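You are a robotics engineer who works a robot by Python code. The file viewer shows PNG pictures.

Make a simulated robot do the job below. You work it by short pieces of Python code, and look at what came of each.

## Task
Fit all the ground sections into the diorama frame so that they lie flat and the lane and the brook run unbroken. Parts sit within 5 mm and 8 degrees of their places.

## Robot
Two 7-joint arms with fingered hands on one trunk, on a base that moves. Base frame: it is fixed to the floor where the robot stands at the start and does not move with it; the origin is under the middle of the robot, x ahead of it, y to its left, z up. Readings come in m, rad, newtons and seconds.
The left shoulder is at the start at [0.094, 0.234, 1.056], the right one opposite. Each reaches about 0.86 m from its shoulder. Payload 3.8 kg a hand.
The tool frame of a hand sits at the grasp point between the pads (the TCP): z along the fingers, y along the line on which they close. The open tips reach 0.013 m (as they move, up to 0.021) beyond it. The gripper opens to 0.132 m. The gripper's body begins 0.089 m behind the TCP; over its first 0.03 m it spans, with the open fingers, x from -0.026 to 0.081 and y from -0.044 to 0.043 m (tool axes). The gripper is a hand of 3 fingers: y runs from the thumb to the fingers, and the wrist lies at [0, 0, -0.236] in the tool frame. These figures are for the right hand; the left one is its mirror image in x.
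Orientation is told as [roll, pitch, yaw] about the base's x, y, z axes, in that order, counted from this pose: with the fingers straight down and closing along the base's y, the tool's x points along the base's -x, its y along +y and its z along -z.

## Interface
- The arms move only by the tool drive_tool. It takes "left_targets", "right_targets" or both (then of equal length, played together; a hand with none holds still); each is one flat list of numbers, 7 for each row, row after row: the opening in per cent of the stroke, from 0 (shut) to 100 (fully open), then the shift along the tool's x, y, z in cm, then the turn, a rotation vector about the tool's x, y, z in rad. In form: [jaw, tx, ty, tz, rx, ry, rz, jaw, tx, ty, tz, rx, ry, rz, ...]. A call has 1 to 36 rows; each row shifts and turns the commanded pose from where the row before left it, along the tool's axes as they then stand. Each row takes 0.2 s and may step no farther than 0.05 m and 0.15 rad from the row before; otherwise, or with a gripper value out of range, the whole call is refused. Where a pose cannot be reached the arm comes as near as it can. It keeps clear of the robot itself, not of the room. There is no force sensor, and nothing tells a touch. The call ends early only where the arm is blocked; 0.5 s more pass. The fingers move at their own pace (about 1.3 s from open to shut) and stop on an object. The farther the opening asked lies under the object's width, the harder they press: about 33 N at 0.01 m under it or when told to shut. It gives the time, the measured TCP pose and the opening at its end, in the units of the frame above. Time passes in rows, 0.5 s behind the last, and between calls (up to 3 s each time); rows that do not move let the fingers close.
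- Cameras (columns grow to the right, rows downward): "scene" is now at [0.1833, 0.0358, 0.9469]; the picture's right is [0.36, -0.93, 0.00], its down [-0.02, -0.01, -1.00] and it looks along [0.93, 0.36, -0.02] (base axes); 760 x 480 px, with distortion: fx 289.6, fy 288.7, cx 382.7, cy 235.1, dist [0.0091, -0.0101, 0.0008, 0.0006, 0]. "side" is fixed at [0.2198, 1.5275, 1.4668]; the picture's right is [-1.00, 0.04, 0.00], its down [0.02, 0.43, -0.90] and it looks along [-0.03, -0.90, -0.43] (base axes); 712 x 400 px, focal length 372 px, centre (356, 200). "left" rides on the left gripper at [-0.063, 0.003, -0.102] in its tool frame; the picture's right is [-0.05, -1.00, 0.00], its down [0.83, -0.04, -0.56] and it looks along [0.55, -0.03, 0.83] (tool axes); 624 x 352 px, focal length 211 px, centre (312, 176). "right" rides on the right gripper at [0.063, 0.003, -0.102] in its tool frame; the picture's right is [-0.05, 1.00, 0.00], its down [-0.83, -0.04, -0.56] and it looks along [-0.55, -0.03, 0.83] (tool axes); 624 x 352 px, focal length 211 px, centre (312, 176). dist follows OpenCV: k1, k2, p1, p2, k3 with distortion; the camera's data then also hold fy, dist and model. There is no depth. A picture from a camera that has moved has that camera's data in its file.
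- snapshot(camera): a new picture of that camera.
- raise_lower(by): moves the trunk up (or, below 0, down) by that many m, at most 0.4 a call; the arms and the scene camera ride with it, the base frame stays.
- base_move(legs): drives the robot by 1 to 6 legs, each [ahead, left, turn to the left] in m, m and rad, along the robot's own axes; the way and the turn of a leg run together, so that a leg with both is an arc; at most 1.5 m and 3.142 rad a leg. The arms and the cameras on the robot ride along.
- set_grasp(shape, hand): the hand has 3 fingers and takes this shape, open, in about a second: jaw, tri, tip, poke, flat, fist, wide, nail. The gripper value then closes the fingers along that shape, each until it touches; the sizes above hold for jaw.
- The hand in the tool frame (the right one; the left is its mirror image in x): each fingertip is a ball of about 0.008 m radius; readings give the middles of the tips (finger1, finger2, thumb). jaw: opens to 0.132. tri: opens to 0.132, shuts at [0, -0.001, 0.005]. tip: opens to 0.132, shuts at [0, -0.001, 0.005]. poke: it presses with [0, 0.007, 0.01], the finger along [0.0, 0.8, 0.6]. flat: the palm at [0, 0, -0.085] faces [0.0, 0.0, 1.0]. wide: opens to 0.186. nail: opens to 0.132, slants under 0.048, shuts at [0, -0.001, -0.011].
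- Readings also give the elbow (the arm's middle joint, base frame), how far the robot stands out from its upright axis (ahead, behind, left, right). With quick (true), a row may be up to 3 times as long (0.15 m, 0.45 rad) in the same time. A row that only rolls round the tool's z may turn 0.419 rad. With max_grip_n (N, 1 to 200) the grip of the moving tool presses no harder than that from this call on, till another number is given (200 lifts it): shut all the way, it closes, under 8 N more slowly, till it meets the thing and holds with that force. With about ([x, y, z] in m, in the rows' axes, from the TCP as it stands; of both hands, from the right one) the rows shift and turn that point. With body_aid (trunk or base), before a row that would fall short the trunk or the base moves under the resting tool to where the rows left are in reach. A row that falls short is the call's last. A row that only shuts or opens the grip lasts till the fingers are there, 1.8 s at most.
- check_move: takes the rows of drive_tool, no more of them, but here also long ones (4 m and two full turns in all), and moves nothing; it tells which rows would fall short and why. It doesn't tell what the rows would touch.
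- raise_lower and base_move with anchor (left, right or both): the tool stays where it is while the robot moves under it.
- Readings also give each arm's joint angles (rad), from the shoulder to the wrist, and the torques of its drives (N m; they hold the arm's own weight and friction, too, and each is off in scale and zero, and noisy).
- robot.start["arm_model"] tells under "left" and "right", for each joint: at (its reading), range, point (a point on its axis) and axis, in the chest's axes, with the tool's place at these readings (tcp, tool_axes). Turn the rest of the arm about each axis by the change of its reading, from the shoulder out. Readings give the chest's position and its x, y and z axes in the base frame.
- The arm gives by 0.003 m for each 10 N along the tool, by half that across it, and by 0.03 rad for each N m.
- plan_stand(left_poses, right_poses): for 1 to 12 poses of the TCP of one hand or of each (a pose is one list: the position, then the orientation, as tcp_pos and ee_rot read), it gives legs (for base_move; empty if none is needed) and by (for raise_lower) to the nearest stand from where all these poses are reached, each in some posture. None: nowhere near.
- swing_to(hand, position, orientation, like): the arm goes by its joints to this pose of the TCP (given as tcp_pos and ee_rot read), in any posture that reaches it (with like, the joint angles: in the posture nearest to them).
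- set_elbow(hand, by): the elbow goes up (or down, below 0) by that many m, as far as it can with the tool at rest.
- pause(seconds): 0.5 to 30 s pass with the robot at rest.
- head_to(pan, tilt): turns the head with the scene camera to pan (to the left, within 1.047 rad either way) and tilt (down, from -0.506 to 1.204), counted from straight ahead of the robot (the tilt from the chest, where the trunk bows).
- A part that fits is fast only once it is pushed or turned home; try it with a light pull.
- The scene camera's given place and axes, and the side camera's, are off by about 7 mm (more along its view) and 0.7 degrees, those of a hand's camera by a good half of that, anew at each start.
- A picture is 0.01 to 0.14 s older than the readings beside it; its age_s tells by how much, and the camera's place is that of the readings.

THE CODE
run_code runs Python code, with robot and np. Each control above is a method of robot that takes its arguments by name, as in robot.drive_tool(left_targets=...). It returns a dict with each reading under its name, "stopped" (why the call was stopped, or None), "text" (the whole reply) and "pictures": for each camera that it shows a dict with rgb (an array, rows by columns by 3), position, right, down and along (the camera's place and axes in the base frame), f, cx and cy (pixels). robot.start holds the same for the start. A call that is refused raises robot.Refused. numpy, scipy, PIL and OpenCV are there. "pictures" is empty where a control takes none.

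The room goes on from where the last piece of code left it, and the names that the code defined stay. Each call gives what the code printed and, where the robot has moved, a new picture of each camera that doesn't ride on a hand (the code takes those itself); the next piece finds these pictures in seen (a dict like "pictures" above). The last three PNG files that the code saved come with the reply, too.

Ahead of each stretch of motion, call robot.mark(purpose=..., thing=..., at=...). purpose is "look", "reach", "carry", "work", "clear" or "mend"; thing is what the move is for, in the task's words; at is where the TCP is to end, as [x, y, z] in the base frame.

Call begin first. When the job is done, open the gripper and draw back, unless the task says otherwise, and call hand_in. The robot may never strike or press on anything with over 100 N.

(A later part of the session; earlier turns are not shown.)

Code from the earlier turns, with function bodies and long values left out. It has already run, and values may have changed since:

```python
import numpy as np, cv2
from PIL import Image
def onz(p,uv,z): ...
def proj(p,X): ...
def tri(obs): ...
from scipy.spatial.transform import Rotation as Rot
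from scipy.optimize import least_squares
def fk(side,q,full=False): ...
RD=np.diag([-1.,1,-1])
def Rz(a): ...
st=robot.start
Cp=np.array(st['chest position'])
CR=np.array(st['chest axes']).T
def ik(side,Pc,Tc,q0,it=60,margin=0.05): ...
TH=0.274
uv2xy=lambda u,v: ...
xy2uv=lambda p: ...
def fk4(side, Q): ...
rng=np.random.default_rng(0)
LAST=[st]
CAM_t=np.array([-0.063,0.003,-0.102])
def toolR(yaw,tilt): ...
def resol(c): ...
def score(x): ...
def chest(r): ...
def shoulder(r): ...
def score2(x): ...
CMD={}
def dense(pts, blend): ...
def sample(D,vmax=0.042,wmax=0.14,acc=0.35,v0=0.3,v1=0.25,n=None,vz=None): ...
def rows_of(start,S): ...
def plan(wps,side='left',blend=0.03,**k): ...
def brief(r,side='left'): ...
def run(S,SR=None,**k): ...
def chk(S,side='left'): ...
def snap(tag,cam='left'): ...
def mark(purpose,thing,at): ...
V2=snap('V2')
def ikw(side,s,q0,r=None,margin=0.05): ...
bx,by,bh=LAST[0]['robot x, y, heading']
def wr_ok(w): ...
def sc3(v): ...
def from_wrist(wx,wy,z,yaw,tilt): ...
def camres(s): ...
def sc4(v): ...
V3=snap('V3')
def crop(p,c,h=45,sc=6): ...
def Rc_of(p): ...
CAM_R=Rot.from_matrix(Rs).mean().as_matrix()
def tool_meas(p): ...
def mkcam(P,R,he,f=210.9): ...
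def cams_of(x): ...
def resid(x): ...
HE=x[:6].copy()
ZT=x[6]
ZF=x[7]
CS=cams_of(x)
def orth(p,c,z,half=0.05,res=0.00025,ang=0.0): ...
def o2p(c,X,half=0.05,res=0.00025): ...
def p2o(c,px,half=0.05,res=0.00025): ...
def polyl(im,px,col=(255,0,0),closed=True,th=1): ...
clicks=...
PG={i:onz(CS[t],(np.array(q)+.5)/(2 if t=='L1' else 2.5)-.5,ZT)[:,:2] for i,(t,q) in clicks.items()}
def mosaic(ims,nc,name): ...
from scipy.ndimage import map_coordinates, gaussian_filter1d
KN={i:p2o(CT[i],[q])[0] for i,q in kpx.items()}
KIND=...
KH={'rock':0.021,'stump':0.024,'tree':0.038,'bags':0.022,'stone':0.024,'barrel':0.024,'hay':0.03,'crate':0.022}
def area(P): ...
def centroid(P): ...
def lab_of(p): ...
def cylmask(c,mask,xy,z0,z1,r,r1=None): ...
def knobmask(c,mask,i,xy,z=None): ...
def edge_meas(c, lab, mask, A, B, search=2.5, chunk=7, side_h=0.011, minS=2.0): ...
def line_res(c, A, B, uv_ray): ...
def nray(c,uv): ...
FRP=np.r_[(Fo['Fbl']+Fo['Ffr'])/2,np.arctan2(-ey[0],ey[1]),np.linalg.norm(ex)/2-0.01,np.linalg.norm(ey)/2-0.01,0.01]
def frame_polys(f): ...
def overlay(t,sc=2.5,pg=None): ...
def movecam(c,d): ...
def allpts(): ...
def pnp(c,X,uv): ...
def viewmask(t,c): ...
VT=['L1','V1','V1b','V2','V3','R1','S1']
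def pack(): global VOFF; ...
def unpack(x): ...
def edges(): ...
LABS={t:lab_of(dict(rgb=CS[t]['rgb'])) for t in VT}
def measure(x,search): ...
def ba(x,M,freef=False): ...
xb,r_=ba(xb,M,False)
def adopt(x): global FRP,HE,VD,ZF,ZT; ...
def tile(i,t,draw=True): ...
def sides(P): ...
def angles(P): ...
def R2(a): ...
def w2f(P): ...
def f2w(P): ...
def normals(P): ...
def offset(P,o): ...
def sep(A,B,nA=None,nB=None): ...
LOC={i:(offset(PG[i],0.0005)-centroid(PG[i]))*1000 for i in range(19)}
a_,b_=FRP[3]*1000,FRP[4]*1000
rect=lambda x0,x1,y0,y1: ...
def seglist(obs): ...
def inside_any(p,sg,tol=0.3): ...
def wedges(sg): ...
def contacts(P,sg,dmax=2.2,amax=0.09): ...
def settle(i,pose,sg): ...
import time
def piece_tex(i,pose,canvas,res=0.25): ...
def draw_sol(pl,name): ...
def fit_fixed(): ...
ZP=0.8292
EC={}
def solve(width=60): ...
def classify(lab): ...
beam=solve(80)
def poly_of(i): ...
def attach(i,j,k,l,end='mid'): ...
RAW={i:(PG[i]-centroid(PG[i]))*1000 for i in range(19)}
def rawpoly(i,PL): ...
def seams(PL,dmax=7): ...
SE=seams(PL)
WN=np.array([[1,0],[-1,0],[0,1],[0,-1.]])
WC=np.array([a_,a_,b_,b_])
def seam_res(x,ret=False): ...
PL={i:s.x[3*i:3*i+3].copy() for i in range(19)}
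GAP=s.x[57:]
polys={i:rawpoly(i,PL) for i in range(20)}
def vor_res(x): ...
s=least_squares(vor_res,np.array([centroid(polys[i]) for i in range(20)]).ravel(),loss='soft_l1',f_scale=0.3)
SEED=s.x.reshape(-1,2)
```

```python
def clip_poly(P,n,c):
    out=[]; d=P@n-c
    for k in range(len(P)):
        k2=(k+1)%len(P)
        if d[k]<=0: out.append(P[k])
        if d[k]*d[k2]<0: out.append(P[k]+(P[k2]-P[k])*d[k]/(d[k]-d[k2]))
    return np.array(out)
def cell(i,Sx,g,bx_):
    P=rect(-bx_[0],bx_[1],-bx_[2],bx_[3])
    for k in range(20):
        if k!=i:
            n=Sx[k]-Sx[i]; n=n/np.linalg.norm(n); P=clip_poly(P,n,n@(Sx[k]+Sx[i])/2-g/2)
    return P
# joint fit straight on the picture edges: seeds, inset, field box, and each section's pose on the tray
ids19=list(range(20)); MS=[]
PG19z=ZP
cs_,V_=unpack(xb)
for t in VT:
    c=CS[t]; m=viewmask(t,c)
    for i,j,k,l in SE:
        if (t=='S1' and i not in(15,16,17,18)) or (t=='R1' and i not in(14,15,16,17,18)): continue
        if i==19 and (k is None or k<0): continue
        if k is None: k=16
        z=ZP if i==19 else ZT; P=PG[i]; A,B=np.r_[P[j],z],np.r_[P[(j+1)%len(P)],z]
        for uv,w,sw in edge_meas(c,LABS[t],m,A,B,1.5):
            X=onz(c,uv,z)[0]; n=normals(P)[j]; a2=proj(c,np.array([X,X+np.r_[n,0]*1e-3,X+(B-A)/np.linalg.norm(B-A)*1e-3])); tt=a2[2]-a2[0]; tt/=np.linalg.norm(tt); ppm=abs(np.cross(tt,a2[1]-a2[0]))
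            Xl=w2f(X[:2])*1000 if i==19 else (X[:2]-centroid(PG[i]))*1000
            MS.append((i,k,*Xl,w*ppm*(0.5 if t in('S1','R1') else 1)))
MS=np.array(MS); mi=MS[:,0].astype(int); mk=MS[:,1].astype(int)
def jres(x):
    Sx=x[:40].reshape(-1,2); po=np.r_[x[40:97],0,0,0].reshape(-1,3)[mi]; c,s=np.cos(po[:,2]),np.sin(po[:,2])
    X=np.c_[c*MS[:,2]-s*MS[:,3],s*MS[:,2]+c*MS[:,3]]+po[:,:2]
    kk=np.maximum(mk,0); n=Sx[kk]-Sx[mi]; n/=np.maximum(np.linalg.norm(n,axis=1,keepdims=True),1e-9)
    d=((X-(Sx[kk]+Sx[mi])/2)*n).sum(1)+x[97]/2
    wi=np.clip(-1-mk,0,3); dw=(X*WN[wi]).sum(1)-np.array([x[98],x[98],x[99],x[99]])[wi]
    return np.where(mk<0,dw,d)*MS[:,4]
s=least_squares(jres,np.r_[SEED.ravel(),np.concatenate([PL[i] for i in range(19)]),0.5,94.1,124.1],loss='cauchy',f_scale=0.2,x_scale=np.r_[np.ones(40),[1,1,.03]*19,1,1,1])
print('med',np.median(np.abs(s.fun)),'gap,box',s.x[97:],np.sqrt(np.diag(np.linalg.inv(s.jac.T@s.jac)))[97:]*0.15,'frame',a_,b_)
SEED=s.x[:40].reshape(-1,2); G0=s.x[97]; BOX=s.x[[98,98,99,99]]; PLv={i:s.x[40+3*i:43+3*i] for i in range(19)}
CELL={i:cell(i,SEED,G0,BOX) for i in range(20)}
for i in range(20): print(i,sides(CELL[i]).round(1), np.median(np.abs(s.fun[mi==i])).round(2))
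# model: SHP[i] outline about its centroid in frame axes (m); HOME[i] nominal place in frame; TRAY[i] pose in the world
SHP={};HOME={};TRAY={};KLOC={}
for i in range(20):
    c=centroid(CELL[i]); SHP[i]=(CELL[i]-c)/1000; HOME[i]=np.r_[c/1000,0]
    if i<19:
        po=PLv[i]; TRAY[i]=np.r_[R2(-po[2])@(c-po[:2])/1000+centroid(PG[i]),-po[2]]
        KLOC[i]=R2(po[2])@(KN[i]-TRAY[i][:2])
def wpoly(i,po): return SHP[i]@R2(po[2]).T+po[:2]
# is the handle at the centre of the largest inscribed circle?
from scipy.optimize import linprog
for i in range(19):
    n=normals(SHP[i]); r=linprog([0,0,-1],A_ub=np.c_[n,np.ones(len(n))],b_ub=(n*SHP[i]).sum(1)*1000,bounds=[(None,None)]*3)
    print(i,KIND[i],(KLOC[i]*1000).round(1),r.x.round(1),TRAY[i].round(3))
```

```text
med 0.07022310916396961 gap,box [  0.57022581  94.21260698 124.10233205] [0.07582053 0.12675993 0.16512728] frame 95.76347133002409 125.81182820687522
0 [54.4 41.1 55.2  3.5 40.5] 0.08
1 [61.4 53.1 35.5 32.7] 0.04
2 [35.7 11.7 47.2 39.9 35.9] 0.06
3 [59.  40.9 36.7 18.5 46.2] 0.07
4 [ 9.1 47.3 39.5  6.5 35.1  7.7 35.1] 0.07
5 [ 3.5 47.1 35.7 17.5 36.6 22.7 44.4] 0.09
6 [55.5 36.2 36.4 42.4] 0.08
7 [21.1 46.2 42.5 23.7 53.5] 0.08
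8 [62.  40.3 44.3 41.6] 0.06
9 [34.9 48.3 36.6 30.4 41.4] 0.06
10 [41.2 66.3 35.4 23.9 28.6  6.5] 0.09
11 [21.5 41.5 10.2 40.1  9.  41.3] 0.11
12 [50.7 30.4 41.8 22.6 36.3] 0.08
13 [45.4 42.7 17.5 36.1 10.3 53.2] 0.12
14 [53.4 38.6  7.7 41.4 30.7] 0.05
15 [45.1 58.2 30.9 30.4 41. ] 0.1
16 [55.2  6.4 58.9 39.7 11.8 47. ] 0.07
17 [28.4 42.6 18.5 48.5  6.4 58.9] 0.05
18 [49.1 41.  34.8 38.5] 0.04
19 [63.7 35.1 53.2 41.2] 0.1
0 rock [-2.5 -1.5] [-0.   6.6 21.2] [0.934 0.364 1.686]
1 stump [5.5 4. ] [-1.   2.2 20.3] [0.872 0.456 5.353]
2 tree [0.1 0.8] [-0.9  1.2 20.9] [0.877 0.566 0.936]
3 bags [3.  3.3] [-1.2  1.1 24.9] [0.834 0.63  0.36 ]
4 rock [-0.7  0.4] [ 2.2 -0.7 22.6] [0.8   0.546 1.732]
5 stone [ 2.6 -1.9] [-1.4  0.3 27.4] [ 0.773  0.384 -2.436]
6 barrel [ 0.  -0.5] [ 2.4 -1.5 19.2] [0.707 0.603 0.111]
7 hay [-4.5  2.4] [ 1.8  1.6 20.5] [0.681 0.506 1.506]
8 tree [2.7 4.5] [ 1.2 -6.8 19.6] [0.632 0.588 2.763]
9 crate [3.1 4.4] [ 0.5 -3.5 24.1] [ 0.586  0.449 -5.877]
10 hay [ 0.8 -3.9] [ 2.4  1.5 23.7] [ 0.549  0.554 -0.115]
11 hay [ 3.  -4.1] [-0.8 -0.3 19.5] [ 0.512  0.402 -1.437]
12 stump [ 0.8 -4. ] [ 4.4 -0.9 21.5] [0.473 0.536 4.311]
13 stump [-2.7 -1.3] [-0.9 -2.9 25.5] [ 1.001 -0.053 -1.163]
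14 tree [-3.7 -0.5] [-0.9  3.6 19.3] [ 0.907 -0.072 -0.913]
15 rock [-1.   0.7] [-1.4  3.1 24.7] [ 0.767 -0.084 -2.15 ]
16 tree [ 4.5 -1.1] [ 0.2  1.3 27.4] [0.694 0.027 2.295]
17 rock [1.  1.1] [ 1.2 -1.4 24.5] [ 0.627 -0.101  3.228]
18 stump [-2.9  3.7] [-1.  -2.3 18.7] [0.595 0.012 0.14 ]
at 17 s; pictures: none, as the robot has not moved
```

```python
KR={'rock':0.0088,'stump':0.009,'tree':0.0098,'bags':0.009,'stone':0.007,'barrel':0.008,'hay':0.0105,'crate':0.01}
def kxy(i,po=None):
    po=TRAY[i] if po is None else po; return po[:2]+R2(po[2])@KLOC[i]
def ktile(i,c,po=None,z=None,half=0.02,res=0.000125,label=''):
    z=ZT if z is None else z; k=kxy(i,po); im=orth(c,k,z,half,res).copy(); a=np.linspace(0,2*np.pi,40)
    polyl(im,o2p(k,k+KR[KIND[i]]*np.c_[np.cos(a),np.sin(a)],half,res))
    ax=onz(c,proj(c,np.array([[*k,z+h] for h in(0,0.01,0.02,0.03)])),z)[:,:2]; px=o2p(k,ax,half,res); polyl(im,px,(0,255,255),False)
    for q in px: cv2.circle(im,tuple(np.round(q).astype(int)),2,(255,0,255),-1)
    cv2.putText(im,'%d %s'%(i,label),(5,20),0,0.6,(0,0,255),2); return im
pairs=[(0,'V2'),(0,'V1b'),(1,'V2'),(1,'V1b'),(2,'V2'),(2,'V3'),(3,'V2'),(3,'V3'),(4,'V2'),(4,'L1'),(5,'V2'),(5,'V3'),(6,'V3'),(7,'V3'),(7,'V2'),(8,'V3'),(10,'V3'),(11,'V3'),(12,'V3'),(9,'L1')]
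mosaic([ktile(i,CS[t],label=t) for i,t in pairs],5,'m1.png')
pairs=[(13,'V1'),(13,'V1b'),(14,'V1'),(14,'V1b'),(15,'V1'),(15,'V1b'),(16,'V1'),(16,'L1'),(16,'S1'),(17,'R1'),(17,'L1'),(17,'S1'),(18,'R1'),(18,'L1'),(18,'S1')]
mosaic([ktile(i,CS[t],label=t) for i,t in pairs],5,'m2.png')
```

```text
at 17 s; pictures: m1.png, m2.png
```

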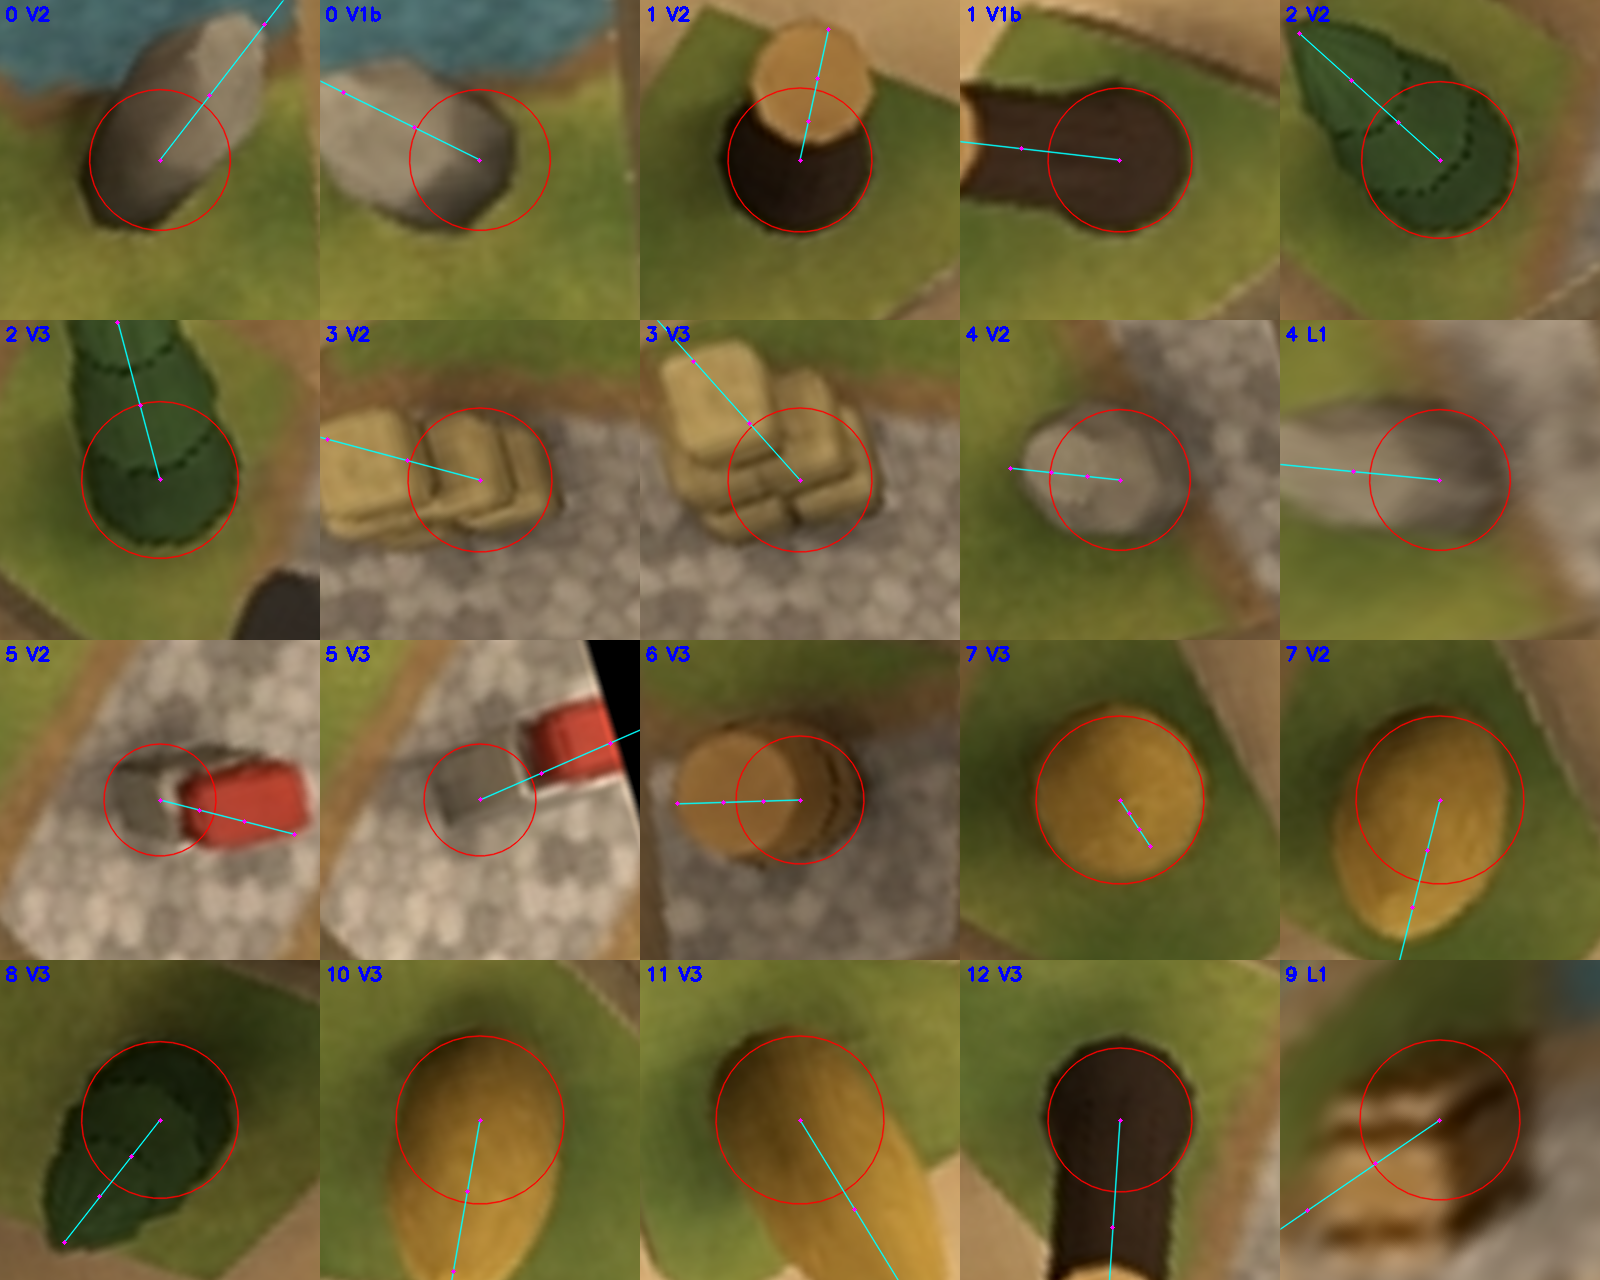

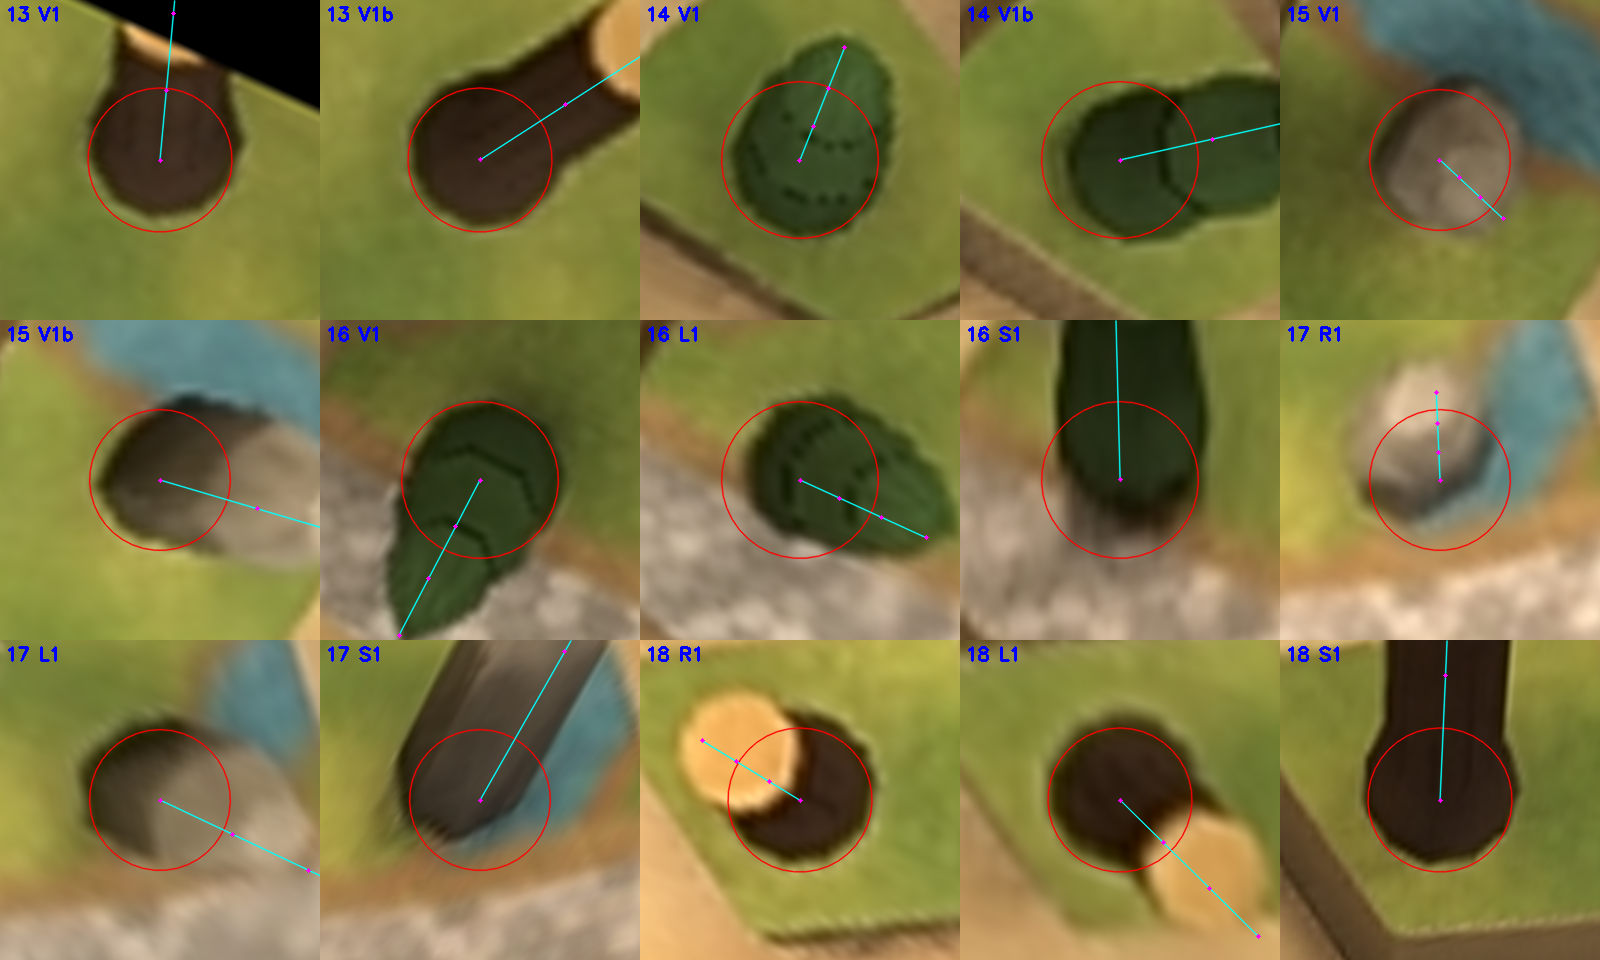

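```python
corr={0:(-18,4),1:(-3,2),2:(0,-3),3:(-10,3),4:(-3,-6),5:(5,-18),6:(0,-6),7:(0,-8),10:(-3,-3),11:(-3,-6),12:(0,-5),13:(4,-10),14:(10,2),15:(10,-6),16:(8,0),17:(-12,-10),18:(3,-10)}
for i,(cx_,cy_) in corr.items(): KLOC[i]=KLOC[i]+R2(-TRAY[i][2])@np.array([-cy_,-cx_])*0.000125
# target layout: even play
NB=[]
for i in range(20):
    P=CELL[i]; n=normals(P)
    for j in range(len(P)):
        m=(P[j]+P[(j+1)%len(P)])/2; dw=BOX-WN@m
        if dw.min()<0.01: k=-1-int(np.argmin(dw))
        else: d=np.linalg.norm(SEED-m,axis=1); d[i]=1e9; k=int(np.argmin(d))
        NB.append((i,j,k))
def gaps(po):
    polys={i:wpoly(i,po[i])*1000 for i in po}; out=[];info=[]
    for i,j,k in NB:
        if i not in po or (k>=0 and (k<i or k not in po)) or (i==19 and k<0): continue
        P=polys[i]; pts=np.array([P[j],P[(j+1)%len(P)]])
        if k<0: d=WC[-1-k]-pts@WN[-1-k]
        else:
            l=[q[1] for q in NB if q[0]==k and q[2]==i][0]; d=(pts-polys[k][l])@normals(polys[k])[l]
        out.append(d); info.append((i,k))
    return np.array(out),info
def tres(x):
    po={i:HOME[i]+x[3*i:3*i+3]*[1e-3,1e-3,1] for i in range(19)}|{19:HOME[19]}
    return np.r_[np.exp(-gaps(po)[0].ravel()*1.5),x*np.tile([.01,.01,3],19)]
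s=least_squares(tres,np.zeros(57),x_scale=np.tile([1,1,.03],19))
TGT={i:HOME[i]+s.x[3*i:3*i+3]*[1e-3,1e-3,1] for i in range(19)}|{19:HOME[19]}
g,info=gaps(TGT); print('gaps',g.min().round(2),np.median(g).round(2),g.max().round(2),'shift max',np.abs(s.x.reshape(-1,3)).max(0).round(3))
def fw(po): return np.r_[f2w(po[:2]),po[2]+FRP[2]]
wrap=lambda a:(a+np.pi)%(2*np.pi)-np.pi
PICK={i:kxy(i) for i in range(19)}; DEST={i:kxy(i,fw(TGT[i])) for i in range(19)}; DROT={i:wrap(fw(TGT[i])[2]-TRAY[i][2]) for i in range(19)}
# reach map for a vertical hand (robot frame), elbow-out posture
gx=np.arange(0.0,0.75,0.01); gy=np.arange(-0.3,0.88,0.01)
Q2=rng.uniform([0.3,-0.3,-2.5,0.45],[2.87,2.47,0.3,2.42],(6000000,4)); RM=[]
W2,E2,F2=[np.concatenate(a) for a in zip(*[fk4('left',q) for q in np.array_split(Q2,12)])]; W2=W2@CR.T+Cp; E2=E2@CR.T+Cp; F2=F2@CR.T
for zz in(1.073,1.135):
    k=(np.abs(W2[:,2]-zz)<0.012)&(np.arccos(-F2[:,2])<1.93)&(E2[:,2]>0.95)
    Hh,_,_=np.histogram2d(W2[k,0],W2[k,1],[np.r_[gx,0.75]-0.005,np.r_[gy,0.88]-0.005]); RM.append(cv2.morphologyEx((Hh>0).astype(np.uint8),cv2.MORPH_CLOSE,np.ones((3,3))))
from scipy.ndimage import distance_transform_edt as edt
Mk=(RM[0]&RM[1]).astype(bool); SD=np.where(Mk,edt(Mk)-1,-edt(~Mk))*0.01
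def margin(pts,b,h,side='left'):
    q=(np.atleast_2d(pts)-b)@R2(h)
    if side=='right': q=q*[1,-1]
    return map_coordinates(SD,[(q[:,0]-gx[0])/0.01,(q[:,1]-gy[0])/0.01],order=1,cval=-0.2)
PK=np.array([PICK[i] for i in range(19)]); DS=np.array([DEST[i] for i in range(19)])
def stand_m(b,h,side='left'): return np.minimum(margin(PK,b,h,side),margin(DS,b,h,side))
print('here',dict(zip(range(19),(stand_m(np.array([bx,by]),bh)*1000).round().astype(int).tolist())))
print({i:float(round(DROT[i],2)) for i in DROT})
CAND=[]
for side in('left','right'):
  for u in(-0.284,-0.31,-0.34):
    for v in np.arange(-0.5,0.4,0.02):
        for hd in np.arange(-1.3,1.31,0.05):
            m=stand_m(uv2xy(u,v),TH+hd,side)
            if (m>=0).sum()>=3: CAND.append((side,u,round(v,2),round(hd,2),m))
def bestfor(need,side):
    c=max([c for c in CAND if c[0]==side],key=lambda c:c[4][need].min()); print(need,c[:4],round(c[4][need].min()*1000),[i for i in range(19) if c[4][i]>=0])
for need in([7,8,9,10,11,12],[6,7,8,9,10,11,12],[13,14,15],[13,14,15,16,17,18],[13,14,15,16,17],[18],[16,17,18],[15,18],[13,18]):
    for side in('left','right'): bestfor(need,side)
```

```text
gaps 0.63 0.96 1.7 shift max [0.81  0.917 0.002]
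here {0: 66, 1: 84, 2: 30, 3: 19, 4: 78, 5: 99, 6: 15, 7: -20, 8: -63, 9: -95, 10: -147, 11: -142, 12: -157, 13: -200, 14: 19, 15: -8, 16: 72, 17: 86, 18: 5}
{0: -1.27, 1: 1.35, 2: -0.52, 3: 0.06, 4: -1.32, 5: 2.85, 6: 0.31, 7: -1.09, 8: -2.35, 9: 0.01, 10: 0.53, 11: 1.85, 12: 2.39, 13: 1.58, 14: 1.33, 15: 2.57, 16: -1.88, 17: -2.81, 18: 0.28}
[7, 8, 9, 10, 11, 12] ('left', -0.284, np.float64(-0.32), np.float64(-0.15)) 3 [5, 7, 8, 9, 10, 11, 12, 16, 17]
[7, 8, 9, 10, 11, 12] ('right', -0.31, np.float64(0.04), np.float64(0.65)) 60 [0, 1, 4, 5, 6, 7, 8, 9, 10, 11, 12, 13, 14]
[6, 7, 8, 9, 10, 11, 12] ('left', -0.284, np.float64(-0.26), np.float64(-0.15)) 0 [5, 6, 7, 8, 9, 10, 11, 12, 16, 17]
[6, 7, 8, 9, 10, 11, 12] ('right', -0.34, np.float64(0.08), np.float64(0.7)) 35 [0, 1, 4, 5, 6, 7, 8, 9, 10, 11, 12, 14]
[13, 14, 15] ('left', -0.284, np.float64(-0.18), np.float64(-0.9)) 64 [0, 1, 4, 13, 14, 15]
[13, 14, 15] ('right', -0.284, np.float64(-0.06), np.float64(0.45)) 41 [5, 7, 9, 11, 12, 13, 14, 15]
[13, 14, 15, 16, 17, 18] ('left', -0.284, np.float64(0.04), np.float64(-1.15)) -8 [0, 2, 3, 14, 15, 16, 17]
[13, 14, 15, 16, 17, 18] ('right', -0.34, np.float64(-0.02), np.float64(0.35)) -28 [5, 9, 12, 16]
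[13, 14, 15, 16, 17] ('left', -0.284, np.float64(0.0), np.float64(-1.2)) 20 [0, 2, 4, 13, 14, 15, 16, 17]
[13, 14, 15, 16, 17] ('right', -0.284, np.float64(0.06), np.float64(0.2)) -13 [5, 7, 9, 10, 11, 12, 16]
[18] ('left', -0.284, np.float64(0.14), np.float64(-1.3)) 53 [0, 2, 3, 14, 16, 17, 18]
[18] ('right', -0.284, np.float64(-0.48), np.float64(1.25)) 17 [13, 14, 16, 18]
[16, 17, 18] ('left', -0.284, np.float64(0.14), np.float64(-1.3)) 53 [0, 2, 3, 14, 16, 17, 18]
[16, 17, 18] ('right', -0.284, np.float64(0.16), np.float64(0.15)) -15 [5, 7, 8, 9, 10, 11, 12, 16]
[15, 18] ('left', -0.284, np.float64(0.08), np.float64(-1.2)) 17 [0, 2, 3, 14, 15, 16, 17, 18]
[15, 18] ('right', -0.31, np.float64(-0.44), np.float64(1.15)) 9 [13, 14, 15, 16, 18]
[13, 18] ('left', -0.284, np.float64(0.04), np.float64(-1.15)) -8 [0, 2, 3, 14, 15, 16, 17]
[13, 18] ('right', -0.284, np.float64(-0.48), np.float64(1.25)) 17 [13, 14, 16, 18]
at 17 s; pictures: none, as the robot has not moved
```

```python
def ballpx(c,ctr,r=0.008):
    d=ctr-c['position']; D_=np.linalg.norm(d); d/=D_; e1=np.cross(d,[0.3,0.5,0.8]); e1/=np.linalg.norm(e1); e2=np.cross(d,e1); a=np.linspace(0,2*np.pi,40)
    return proj(c,ctr-d*r*r/D_+r*np.sqrt(1-r*r/D_**2)*(np.outer(np.cos(a),e1)+np.outer(np.sin(a),e2)))
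def tipview(p,he,tips,sc=7,mk=None):
    c=(mk or mkcam)(np.zeros(3),np.eye(3),he); im=cv2.resize(p['rgb'],None,fx=sc,fy=sc,interpolation=cv2.INTER_CUBIC)
    for t in tips: polyl(im,(ballpx(c,np.array(t))+.5)*sc-.5)
    return im
im=tipview(V2,HE,LAST[0]['left_fingertips']); Image.fromarray(np.hstack([im[110*7:230*7,130*7:230*7],im[110*7:230*7,400*7:500*7]])).save('z.png')
q=lambda u,v,s=2.5:((u+.5)/s-.5,(v+.5)/s-.5)
print('ruin top',tri([(CS['V1b'],q(497,132)),(CS['S1'],q(638,521,2))]),w2f(tri([(CS['V1b'],q(497,132)),(CS['S1'],q(638,521,2))])[0][:2]))
print('rim',tri([(CS['V1'],q(1357,742)),(CS['L1'],q(1545,168))]))
print('rim back-left top',xy2uv(onz(CS['V3'],[q(1408,93),q(1340,128)],0.835)),xy2uv(onz(CS['V3'],[q(1340,128)],0.809)))
im=cv2.resize(seen['scene']['rgb'][120:320,0:220],None,fx=5,fy=5,interpolation=cv2.INTER_CUBIC); Image.fromarray(im).save('a.png')
```

```text
ruin top (array([0.93870655, 0.27908398, 0.87205452]), [array([ 0.1, -0. ]), array([-0., -0.])]) [0.08801053 0.11648475]
rim (array([ 0.60122102, -0.19613562,  0.83255223]), [array([-0.2, -0.1]), array([0.1, 0. ])])
rim back-left top [[0.51393437 0.38093441]
 [0.49139453 0.3681723 ]] [[0.51922382 0.38399409]]
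at 17 s; pictures: z.png, a.png
```

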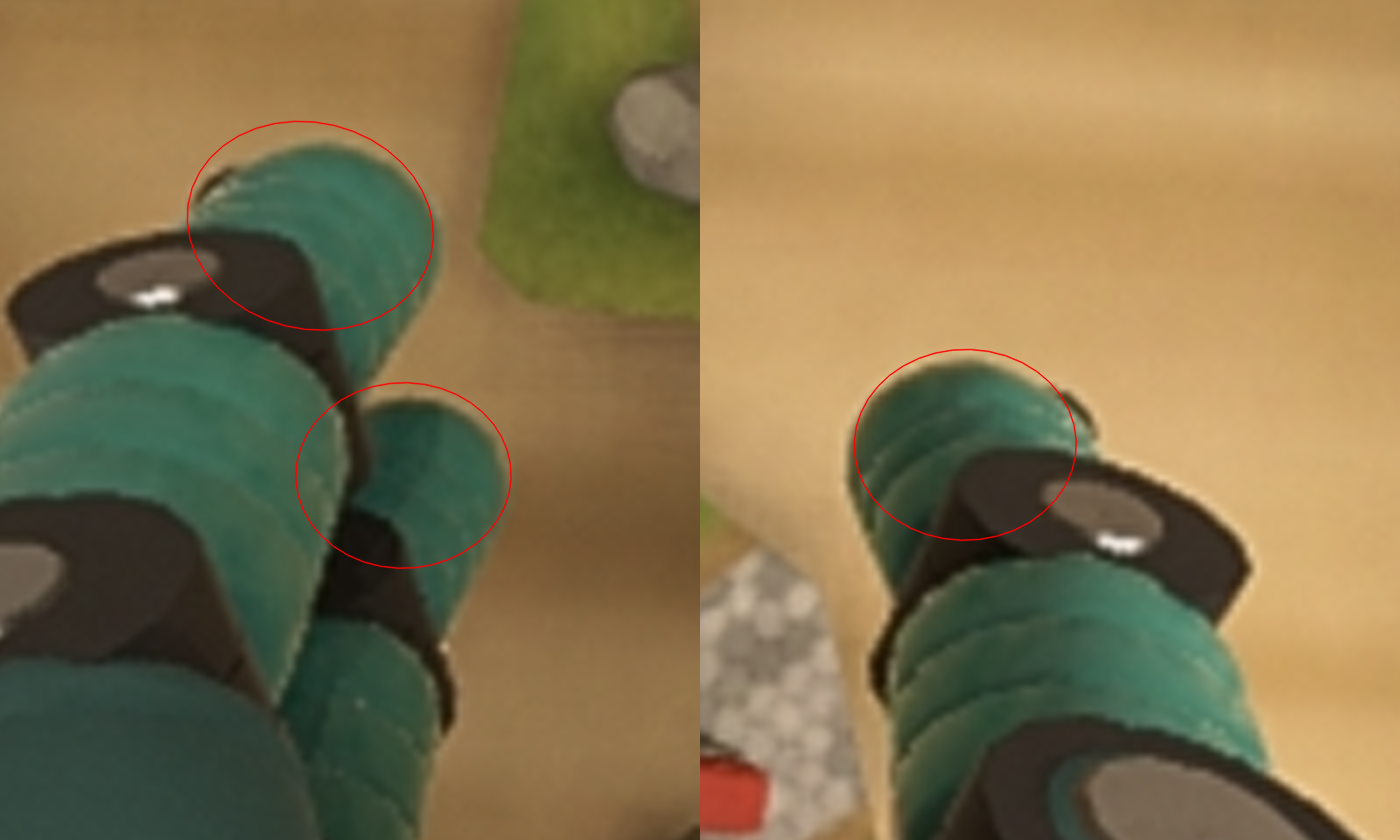

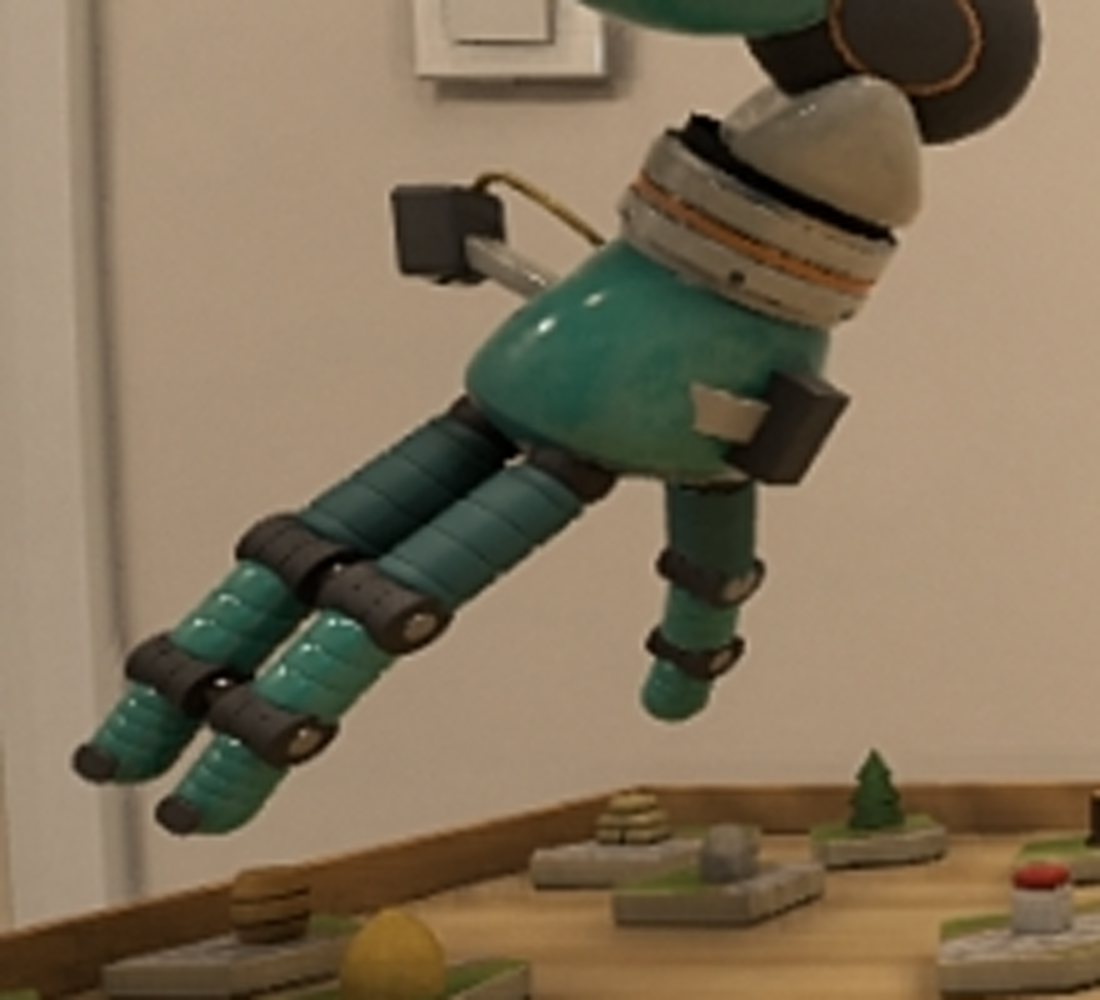

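```python
KH.update(rock=0.02,stump=0.022,tree=0.037,bags=0.02,stone=0.023,barrel=0.021,hay=0.029,crate=0.02)
KG={'rock':0.0082,'stump':0.0074,'tree':0.008,'barrel':0.0088,'hay':0.0102}   # radius where the tips touch
KO={'rock':0.0095,'stump':0.009,'tree':0.01,'bags':0.012,'stone':0.008,'barrel':0.009,'hay':0.011,'crate':0.014}
BOXK={3:(0.011,0.007,0.0),5:(0.007,0.0042,0.35-TRAY[5][2]),9:(0.011,0.009,0.0)}  # half long, half short, direction of the short axis in the section's axes
def grip_geom(i):
    if i in BOXK:
        a,b,_=BOXK[i]; yf=b+np.sqrt(0.008**2-max(0,0.012-a)**2); yt=b+0.008
    else: r=KG[KIND[i]]+0.008; yf=np.sqrt(r*r-0.012**2); yt=r
    return yf,yt,(yt-yf)/2-0.0005,yf+yt-0.017    # finger y, thumb y, handle's y in the tool, opening
def tips2d(i,k,yaw,extra):
    yf,yt,_,_=grip_geom(i); return k+np.array([[0.012,yf+extra],[-0.012,yf+extra],[0,-yt-extra]])@R2(yaw).T
RUIN=[(f2w(np.array(q)/1000),h) for q,h in(((88,117),.045),((88,108),.036),((88,100),.026),((88,93),.015),((80,117),.036),((72,117),.026),((65,117),.015))]
def fclear(i,k,yaw,extra,obst):
    T=tips2d(i,k,yaw,extra); return min([0.05]+[np.linalg.norm(T-o,axis=1).min()-r-0.0105 for o,r in obst])
def rimclear(T):
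    q=xy2uv(T); return min((0.38-q[:,1]).min(),(0.515-q[:,0]).min(),(q[:,1]+0.39).min())-0.0105
def q7_of(side,k,yaw,z,stand):
    b,h=stand; q0=st['left_joint angles'] if side=='left' else [2.098,2.009,-0.97,2.175,2.173,-1.901,-0.768]
    q0=[1.7,1.7,-1.1,1.8,-1.7,1.5,0] if side=='left' else [1.7,1.7,-1.1,1.8,1.7,-1.5,0]
    Pb=Rz(-h)@(np.r_[k,z]-np.r_[b,0]); az=np.arctan2(Pb[1]-(0.234 if side=='left' else -0.234),Pb[0]-0.094)
    q,e=ik(side,CR.T@(Pb-Cp),CR.T@Rz(az)@RD,q0,margin=0.02); return q,e,az+h
STA=(np.array([bx,by]),bh)
for i in(0,2,4,6,14,15,16,17,18):
    q,e,az=q7_of('left',PICK[i],0,0.84,STA); q2,e2,az2=q7_of('left',DEST[i],0,0.85,STA); print(i,q.round(2),round(e*1000,1),round(az,2),'|',q2.round(2),round(e2*1000,1),round(az2,2))
q,e=ik('left',*fk('left',q2)[:1],CR.T@Rz(az2-bh+0.3)@RD,q2); print(q.round(2))
```

```text
0 [ 1.62  1.6  -1.16  1.18 -1.41  1.52 -0.96] 0.0 0.26 | [ 1.77  1.34 -1.11  1.72 -1.5   1.61 -0.66] 0.0 -0.26
2 [ 1.46  1.83 -1.33  0.92 -1.14  1.41 -1.13] 0.0 0.63 | [ 1.75  1.39 -1.12  1.43 -1.5   1.6  -0.82] 0.0 -0.07
4 [ 1.45  2.12 -1.44  1.42 -1.07  1.23 -0.92] 0.0 0.68 | [ 1.8   1.25 -1.13  1.27 -1.54  1.63 -0.9 ] 0.1 -0.14
6 [ 1.52  2.36 -1.68  1.56 -1.01  1.13 -0.9 ] 0.0 0.9 | [ 1.66  1.63 -1.12  1.74 -1.42  1.52 -0.66] 0.0 0.01
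14 [ 1.97  0.71 -1.17  0.94 -1.64  1.65 -1.09] 0.2 -0.54 | [ 1.89  1.03 -1.16  0.83 -1.61  1.65 -1.14] 0.0 -0.16
15 [ 1.91  0.83 -1.16  1.58 -1.59  1.67 -0.74] 0.0 -0.71 | [ 2.01  0.74 -1.19  0.35 -1.66  1.64 -1.39] 0.1 -0.24
16 [ 1.8   1.19 -1.11  2.15 -1.51  1.62 -0.43] 0.1 -0.6 | [ 1.78  1.31 -1.12  1.52 -1.52  1.62 -0.77] 0.0 -0.2
17 [ 1.93  0.74 -1.16  1.96 -1.57  1.68 -0.54] 0.0 -0.97 | [ 1.84  1.15 -1.13  1.33 -1.56  1.65 -0.87] 0.1 -0.27
18 [ 1.84  1.05 -1.11  2.39 -1.5   1.64 -0.29] 0.0 -0.85 | [ 1.83  1.2  -1.14  1.04 -1.56  1.64 -1.03] 0.0 -0.08
[ 1.83  1.2  -1.14  1.04 -1.56  1.64 -0.73]
at 17 s; pictures: none, as the robot has not moved
```

```python
def plan_yaws(order,side,stand,yaw0,pos0,placed):
    ys=np.arange(-4.5,4.5,0.04); placed=list(placed); prev=(np.array([yaw0]),np.zeros(1),pos0); back=[]; infos=[]
    for i in order:
        qa,_,aza=q7_of(side,PICK[i],0,0.84,stand); qb,_,azb=q7_of(side,DEST[i],0,0.85,stand)
        cand=ys
        if i in BOXK: cand=np.array([FRP[2]+BOXK[i][2]+np.pi/2+k*np.pi for k in range(-3,3)])
        ob=[(DEST[j],KO[KIND[j]]) for j in placed]+[(q,0.006) for q,h in RUIN]
        oa=[(PICK[j],KO[KIND[j]]) for j in range(19) if j!=i and j not in placed]
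        cost=[];inf=[]
        for y in cand:
            yp=y-DROT[i]; cb=fclear(i,DEST[i],y,0.004,ob); ca=min(fclear(i,PICK[i],yp,0.009,oa),rimclear(tips2d(i,PICK[i],yp,0.009)))
            j1=qa[6]+yp-aza; j2=qb[6]+y-azb
            cost.append(2500*max(0,0.007-cb)+2500*max(0,0.004-ca)+100*max(0,abs(j1)-2.55)+100*max(0,abs(j2)-2.55)+0.3*(j1**2+j2**2)); inf.append((cb,ca,j1,j2))
        free=np.linalg.norm(PICK[i]-prev[2])/0.042*0.14
        dy=np.abs((cand-DROT[i])[:,None]-prev[0][None]); tot=prev[1][None]+np.maximum(0,dy-free)/0.14+dy*1.0
        back.append((cand,tot.argmin(1),inf)); prev=(cand,tot.min(1)+np.array(cost),DEST[i]); placed.append(i)
    k=int(prev[1].argmin()); total=prev[1].min(); out={}
    for i,(cand,bp,inf) in list(zip(order,back))[::-1]: out[i]=(cand[k],)+inf[k]; k=bp[k]
    return out,total
ORDA=[4,2,5,16,17,0,6,1,3,15,14,18]
YAW={}
o,tot=plan_yaws(ORDA,'left',STA,CMD['left'][5],CMD['left'][:2],[]); print(tot)
for i in ORDA: print(i,'pick yaw %.2f place %.2f clear %.1f %.1f q7 %.2f %.2f'%(o[i][0]-DROT[i],o[i][0],o[i][1]*1e3,o[i][2]*1e3,o[i][3],o[i][4])); YAW[i]=o[i][0]
STR=(uv2xy(-0.30,0.04),TH+0.65)
ORDR=[13,11,9,7,10,8,12]
o,tot=plan_yaws(ORDR,'right',STR,STR[1],STR[0],ORDA); print(tot)
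for i in ORDR: print(i,'pick yaw %.2f place %.2f clear %.1f %.1f q7 %.2f %.2f'%(o[i][0]-DROT[i],o[i][0],o[i][1]*1e3,o[i][2]*1e3,o[i][3],o[i][4]))

# ---------- vision ----------
TH_=0.012; ZFL=ZP-TH_
STATE={i:TRAY[i].copy() for i in range(19)}|{19:fw(HOME[19])}; LEVEL={i:ZT for i in range(19)}|{19:ZP}
MOUNT={'left':(CAM_t+HE[:3],CAM_R@Rot.from_rotvec(HE[3:6]).as_matrix())}
def cam_at(side,P,R):
    t,Rm=MOUNT[side]; Rc=R@Rm; return dict(position=P+R@t,right=Rc[:,0],down=Rc[:,1],along=Rc[:,2],f=210.9,cx=311.5,cy=175.5)
def tool_at(side,c):
    t,Rm=MOUNT[side]; R=np.stack([c['right'],c['down'],c['along']],1)@Rm.T; return c['position']-R@t,R
def finger_mask(p,side):
    hsv=cv2.cvtColor(p['rgb'],cv2.COLOR_RGB2HSV).astype(int); teal=((hsv[...,0]>=68)&(hsv[...,0]<=93)&(hsv[...,1]>60)).astype(np.uint8)
    m=np.zeros(teal.shape,np.uint8); c=cam_at(side,np.zeros(3),np.eye(3)); wide=m.copy()
    for t in p['read'][side+'_fingertips']:
        t=np.array(t); sg=np.sign(t[1]); base=np.array([t[0],sg*0.03,-0.085]); mid=np.array([t[0],t[1]+sg*0.002,-0.016])
        for mm,e in((m,0),(wide,0.01)):
            for a,ra,b,rb in((t,0.0083,mid,0.0095),(mid,0.0125,mid,0.0125),(mid,0.0095,base,0.012)):
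                cv2.fillConvexPoly(mm,cv2.convexHull(np.round(np.r_[ballpx(c,a,ra+e),ballpx(c,b,rb+e)]).astype(np.int32)),1)
    return cv2.dilate(m|(cv2.morphologyEx(teal,cv2.MORPH_OPEN,np.ones((3,3)))&wide),np.ones((3,3),np.uint8))
def pose3(po,z): return np.r_[po[:2],z],Rz(po[2])
def poly3(i,T): return np.c_[SHP[i],np.zeros(len(SHP[i]))]@T[1].T+T[0]
def edge_meas2(c,lab,mask,A,B,search,chunk,side_h,dark):
    if min((A-c['position'])@c['along'],(B-c['position'])@c['along'])<0.03:
        za,zb=(A-c['position'])@c['along'],(B-c['position'])@c['along']
        if max(za,zb)<0.04: return []
        X=A+(B-A)*(0.035-za)/(zb-za); A,B=(X,B) if za<zb else (A,X)
    a,b=proj(c,np.array([A,B])); L=np.linalg.norm(b-a)
    if L<5 or L>4000 or (np.maximum(a,b)<0).any() or (np.minimum(a,b)>[624,352]).any(): return []
    d3=(B-A)/np.linalg.norm(B-A); n3=np.array([d3[1],-d3[0],0]); t=(b-a)/L; n=np.array([t[1],-t[0]])
    M_=(A+B)/2; m=proj(c,np.array([M_,M_+n3*1e-3,M_-[0,0,side_h]]))
    if (m[1]-m[0])@n<0: n=-n
    sw=(m[2]-m[0])@n
    s=np.arange(2,L-1.99,1.0); pts=a+s[:,None]*t; ok_=np.ones(len(s),bool)
    for o in(-2.5,0,2.5):
        q=pts+o*n; ok_&=(q[:,0]>1)&(q[:,0]<622)&(q[:,1]>1)&(q[:,1]<350)
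        qi=np.clip(np.round(q).astype(int),0,[623,351]); ok_&=mask[qi[:,1],qi[:,0]]==0
    idx=np.where(ok_)[0]; out=[]; OF=np.arange(-search-2.5,search+2.51,0.25)
    if len(idx)<3: return []
    for run_ in np.split(idx,np.where(np.diff(idx)>1)[0]+1):
        if len(run_)<3: continue
        for ch in np.array_split(run_,max(1,int(round(len(run_)/chunk)))):
            q=pts[ch][:,None,:]+OF[None,:,None]*n
            pr=np.stack([map_coordinates(lab[...,k],[q[...,1],q[...,0]],order=1,mode='nearest').mean(0) for k in range(3)],1)
            dv=gaussian_filter1d(pr,2,axis=0,order=1)*4; g=np.linalg.norm(dv*[0.6,1.6,1.2],axis=1)
            pk=np.where((g[1:-1]>=g[:-2])&(g[1:-1]>g[2:])&(np.abs(OF[1:-1])<=search)&(g[1:-1]>2))[0]+1
            if dark: pk=pk[dv[pk,0]<0]
            if not len(pk): continue
            k=pk[np.argmax(g[pk]*np.exp(-0.5*(OF[pk]/(search*0.6))**2))]
            o=OF[k]+0.25*0.5*(g[k-1]-g[k+1])/(g[k-1]-2*g[k]+g[k+1])
            out.append((pts[ch].mean(0)+o*n,np.sqrt(len(ch)/7)*min(1,g[k]/6)*(0.4 if 0.3<sw<2.5 else 1)*(0.6 if dark else 1)))
    return out
NBR={(i,j):k for i,j,k in NB}
def inframe(i): return LEVEL[i]>ZT+0.004
def fit(p,side,held=None,heldT=None,free=(),hs=(2e-3,2e-3,1.5e-3,0.04,0.04,0.08),fs=(1e-3,0.02),searches=(6,4,2.5,1.5),cam0=None,name=None,lift=False):
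    # held: section in the hand, heldT its pose in the tool frame; free: sections whose place is fitted too
    lab=lab_of(p); fm=finger_mask(p,side); P0_,R0_=p['tool']; c0=cam0 or cam_at(side,P0_,R0_); free=[i for i in free if i!=held]
    stat=[i for i in STATE if i!=held and np.linalg.norm(STATE[i][:2]-c0['position'][:2])<0.36]
    nf=6 if lift else 3; x=np.zeros(12+nf*len(free)); fo,fi=frame_polys(FRP)
    sig=np.r_[[1.2e-3]*3,[4e-3]*3,hs,np.tile([fs[0],fs[0],fs[1]]+([2e-3,.05,.05] if lift else []),len(free))]
    def build(x):
        c=movecam(c0,x[:6]); Ts={i:pose3(STATE[i],LEVEL[i]) for i in stat}
        for k,i in enumerate(free):
            d=x[12+nf*k:12+nf*k+nf]; T=pose3(STATE[i]+d[:3],LEVEL[i])
            Ts[i]=(T[0]+[0,0,d[3]],Rot.from_rotvec([d[4],d[5],0]).as_matrix()@T[1]) if lift else T
        hT=None
        if held is not None:
            P,R=tool_at(side,c); hT=(heldT[0]+x[6:9],Rot.from_rotvec(x[9:12]).as_matrix()@heldT[1]); Ts[held]=(P+R@hT[0],R@hT[1])
        Vs={i:poly3(i,T) for i,T in Ts.items()}; Vs['fo']=np.c_[fo,np.full(4,ZF)]; Vs['fi']=np.c_[fi,np.full(4,ZF)]
        return c,Ts,Vs,hT
    for s_ in searches:
        c,Ts,Vs,hT=build(x); m=fm.copy()
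        for i,T in Ts.items():
            if i<19: knobmask(c,m,i,(T[0]+T[1]@np.r_[KLOC[i],0])[:2],T[0][2])
        for q,h in RUIN: cylmask(c,m,q,ZP,ZP+h,0.0075)
        ms=m.copy(); low=False
        if held is not None:
            zh=Ts[held][0][2]; low=abs(zh-ZP)<0.002 and np.abs(w2f(Ts[held][0][:2])/FRP[3:5]).max()<1
            bot=Vs[held].copy(); bot[:,2]=np.maximum(bot[:,2]-TH_,ZP if zh>ZP-0.002 else 0)
            if not low: cv2.fillConvexPoly(ms,cv2.convexHull(np.round(proj(c,np.r_[Vs[held],bot])).astype(np.int32)),1)
        keys=[];NR=[];Wt=[];UV=[]
        inf_=lambda k:(k<0) or (k==held and low) or (k!=held and inframe(k))
        for i,V in Vs.items():
            for j in range(len(V)):
                dark=False
                if isinstance(i,str): dark=(i=='fi')
                elif (i==held and low) or (i!=held and inframe(i)): dark=inf_(NBR[i,j])
                for uv,w in edge_meas2(c,lab,m if i==held else ms,V[j],V[(j+1)%len(V)],s_,16 if isinstance(i,str) else 9,0.012,dark and i!='fi'):
                    keys.append((i,j)); UV.append(uv); Wt.append(w*(0.5 if i=='fi' else 1))
        UV=np.array(UV); NR=nray(c,UV); Wt=np.array(Wt)
        ks=list(Vs); off=dict(zip(ks,np.r_[0,np.cumsum([len(Vs[k]) for k in ks])])); ia=np.array([off[i]+j for i,j in keys]); ib=np.array([off[i]+(j+1)%len(Vs[i]) for i,j in keys])
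        def res(x):
            c,_,Vs,_=build(x); V=np.concatenate([Vs[k] for k in ks]); return np.r_[line_res(c,V[ia],V[ib],NR)*Wt/0.25,x/sig]
        r0=res(x); J=np.stack([(res(x+1e-6*np.eye(len(x))[k])-r0)/1e-6 for k in range(len(x))],1); nm=len(Wt); dx=np.zeros(len(x))
        for sc_ in(max(1.5,2*s_),)*2+(max(1.5,s_),)*2+(1.5,)*4:
            r=r0+J@dx; w=np.ones(len(r)); w[:nm]=1/(1+(r[:nm]/sc_)**2); Hh=J.T@(J*w[:,None]); dx=-np.linalg.solve(Hh,J.T@(w*r0))
        x=x+dx
    r=res(x)[:nm]; c,Ts,Vs,hT=build(x); sd_=np.sqrt(np.diag(np.linalg.inv(Hh))); P,R=tool_at(side,c)
    st_={i:(int(sum(k[0]==i for k in keys)),float(np.round(np.median(np.abs(r[[k[0]==i for k in keys]])),2))) for i in Vs if any(k[0]==i for k in keys)}
    out=dict(cam=c,P=P,R=R,Ts=Ts,hT=hT,x=x,sd=sd_,stats=st_,med=float(np.median(np.abs(r))),free=free,nf=nf,Vs=Vs,mask=m,UV=UV,r=r,keys=keys)
    if name: show(p,out,name)
    return out
def show(p,o,name,sc=2.5,box=None):
    im=cv2.resize(p['rgb'],None,fx=sc,fy=sc,interpolation=cv2.INTER_CUBIC); c=o['cam']
    for uv,r in zip(o['UV'],o['r']): cv2.circle(im,tuple(np.round((uv+.5)*sc-.5).astype(int)),2,(255,255,0) if abs(r)<1.5 else (255,0,255),-1)
    for i,V in o['Vs'].items():
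        if ((V-c['position'])@c['along']).min()>0.02:
            for q in (proj(c,V)+.5)*sc-.5:
                if np.abs(q).max()<5000: cv2.circle(im,tuple(np.round(q).astype(int)),2,(255,0,0),-1)
    if box: im=im[int(box[1]*sc):int(box[3]*sc),int(box[0]*sc):int(box[2]*sc)]
    Image.fromarray(im).save(name)
V3['tool']=tool_meas(V3); t0=time.time(); o=fit(V3,'left',name='f.png'); print(o['x'][:6]*1000,o['med'],o['stats'],time.time()-t0)
```

```text
34.58696212287654
4 pick yaw 1.82 place 0.50 clear 50.0 33.0 q7 0.21 -0.26
2 pick yaw 0.10 place -0.42 clear 16.4 12.8 q7 -1.66 -1.17
5 pick yaw -1.22 place 1.63 clear 14.9 50.0 q7 -2.24 1.04
16 pick yaw 2.38 place 0.50 clear 23.8 50.0 q7 2.55 -0.08
17 pick yaw 1.63 place -1.18 clear 22.3 50.0 q7 2.07 -1.79
0 pick yaw -0.27 place -1.54 clear 14.6 5.9 q7 -1.49 -1.94
6 pick yaw 0.15 place 0.46 clear 10.1 7.3 q7 -1.64 -0.21
1 pick yaw 0.47 place 1.82 clear 46.2 48.7 q7 -0.89 1.34
3 pick yaw 1.93 place 1.99 clear 21.5 23.0 q7 -0.05 1.18
15 pick yaw -0.03 place 2.54 clear 9.3 16.3 q7 -0.06 1.39
14 pick yaw 1.93 place 3.26 clear 18.2 4.5 q7 1.38 2.28
18 pick yaw 1.90 place 2.18 clear 13.6 50.0 q7 2.46 1.24
38.522527816977465
13 pick yaw -1.04 place 0.54 clear 9.9 4.0 q7 -1.99 -0.57
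11 pick yaw 0.29 place 2.14 clear 7.6 50.0 q7 -1.44 0.98
9 pick yaw 1.98 place 1.99 clear -4.4 50.0 q7 0.24 1.00
7 pick yaw 1.83 place 0.74 clear 7.4 50.0 q7 0.01 -0.02
10 pick yaw 1.13 place 1.66 clear 9.6 13.5 q7 -0.96 1.00
8 pick yaw 2.65 place 0.30 clear 20.4 6.9 q7 0.50 -0.50
12 pick yaw 0.95 place 3.34 clear 7.3 6.1 q7 -1.23 2.45
[-0.74732318  0.49586193 -0.48057022 -1.36715848 -0.45568246  1.31880492] 0.31541569228418703 {2: (10, 0.3), 3: (19, 0.27), 4: (15, 0.2), 5: (14, 0.52), 6: (16, 0.34), 7: (21, 0.27), 8: (20, 0.29), 10: (22, 0.5), 11: (16, 0.54), 12: (18, 0.48)} 2.0357251167297363
at 17 s; pictures: f.png
```

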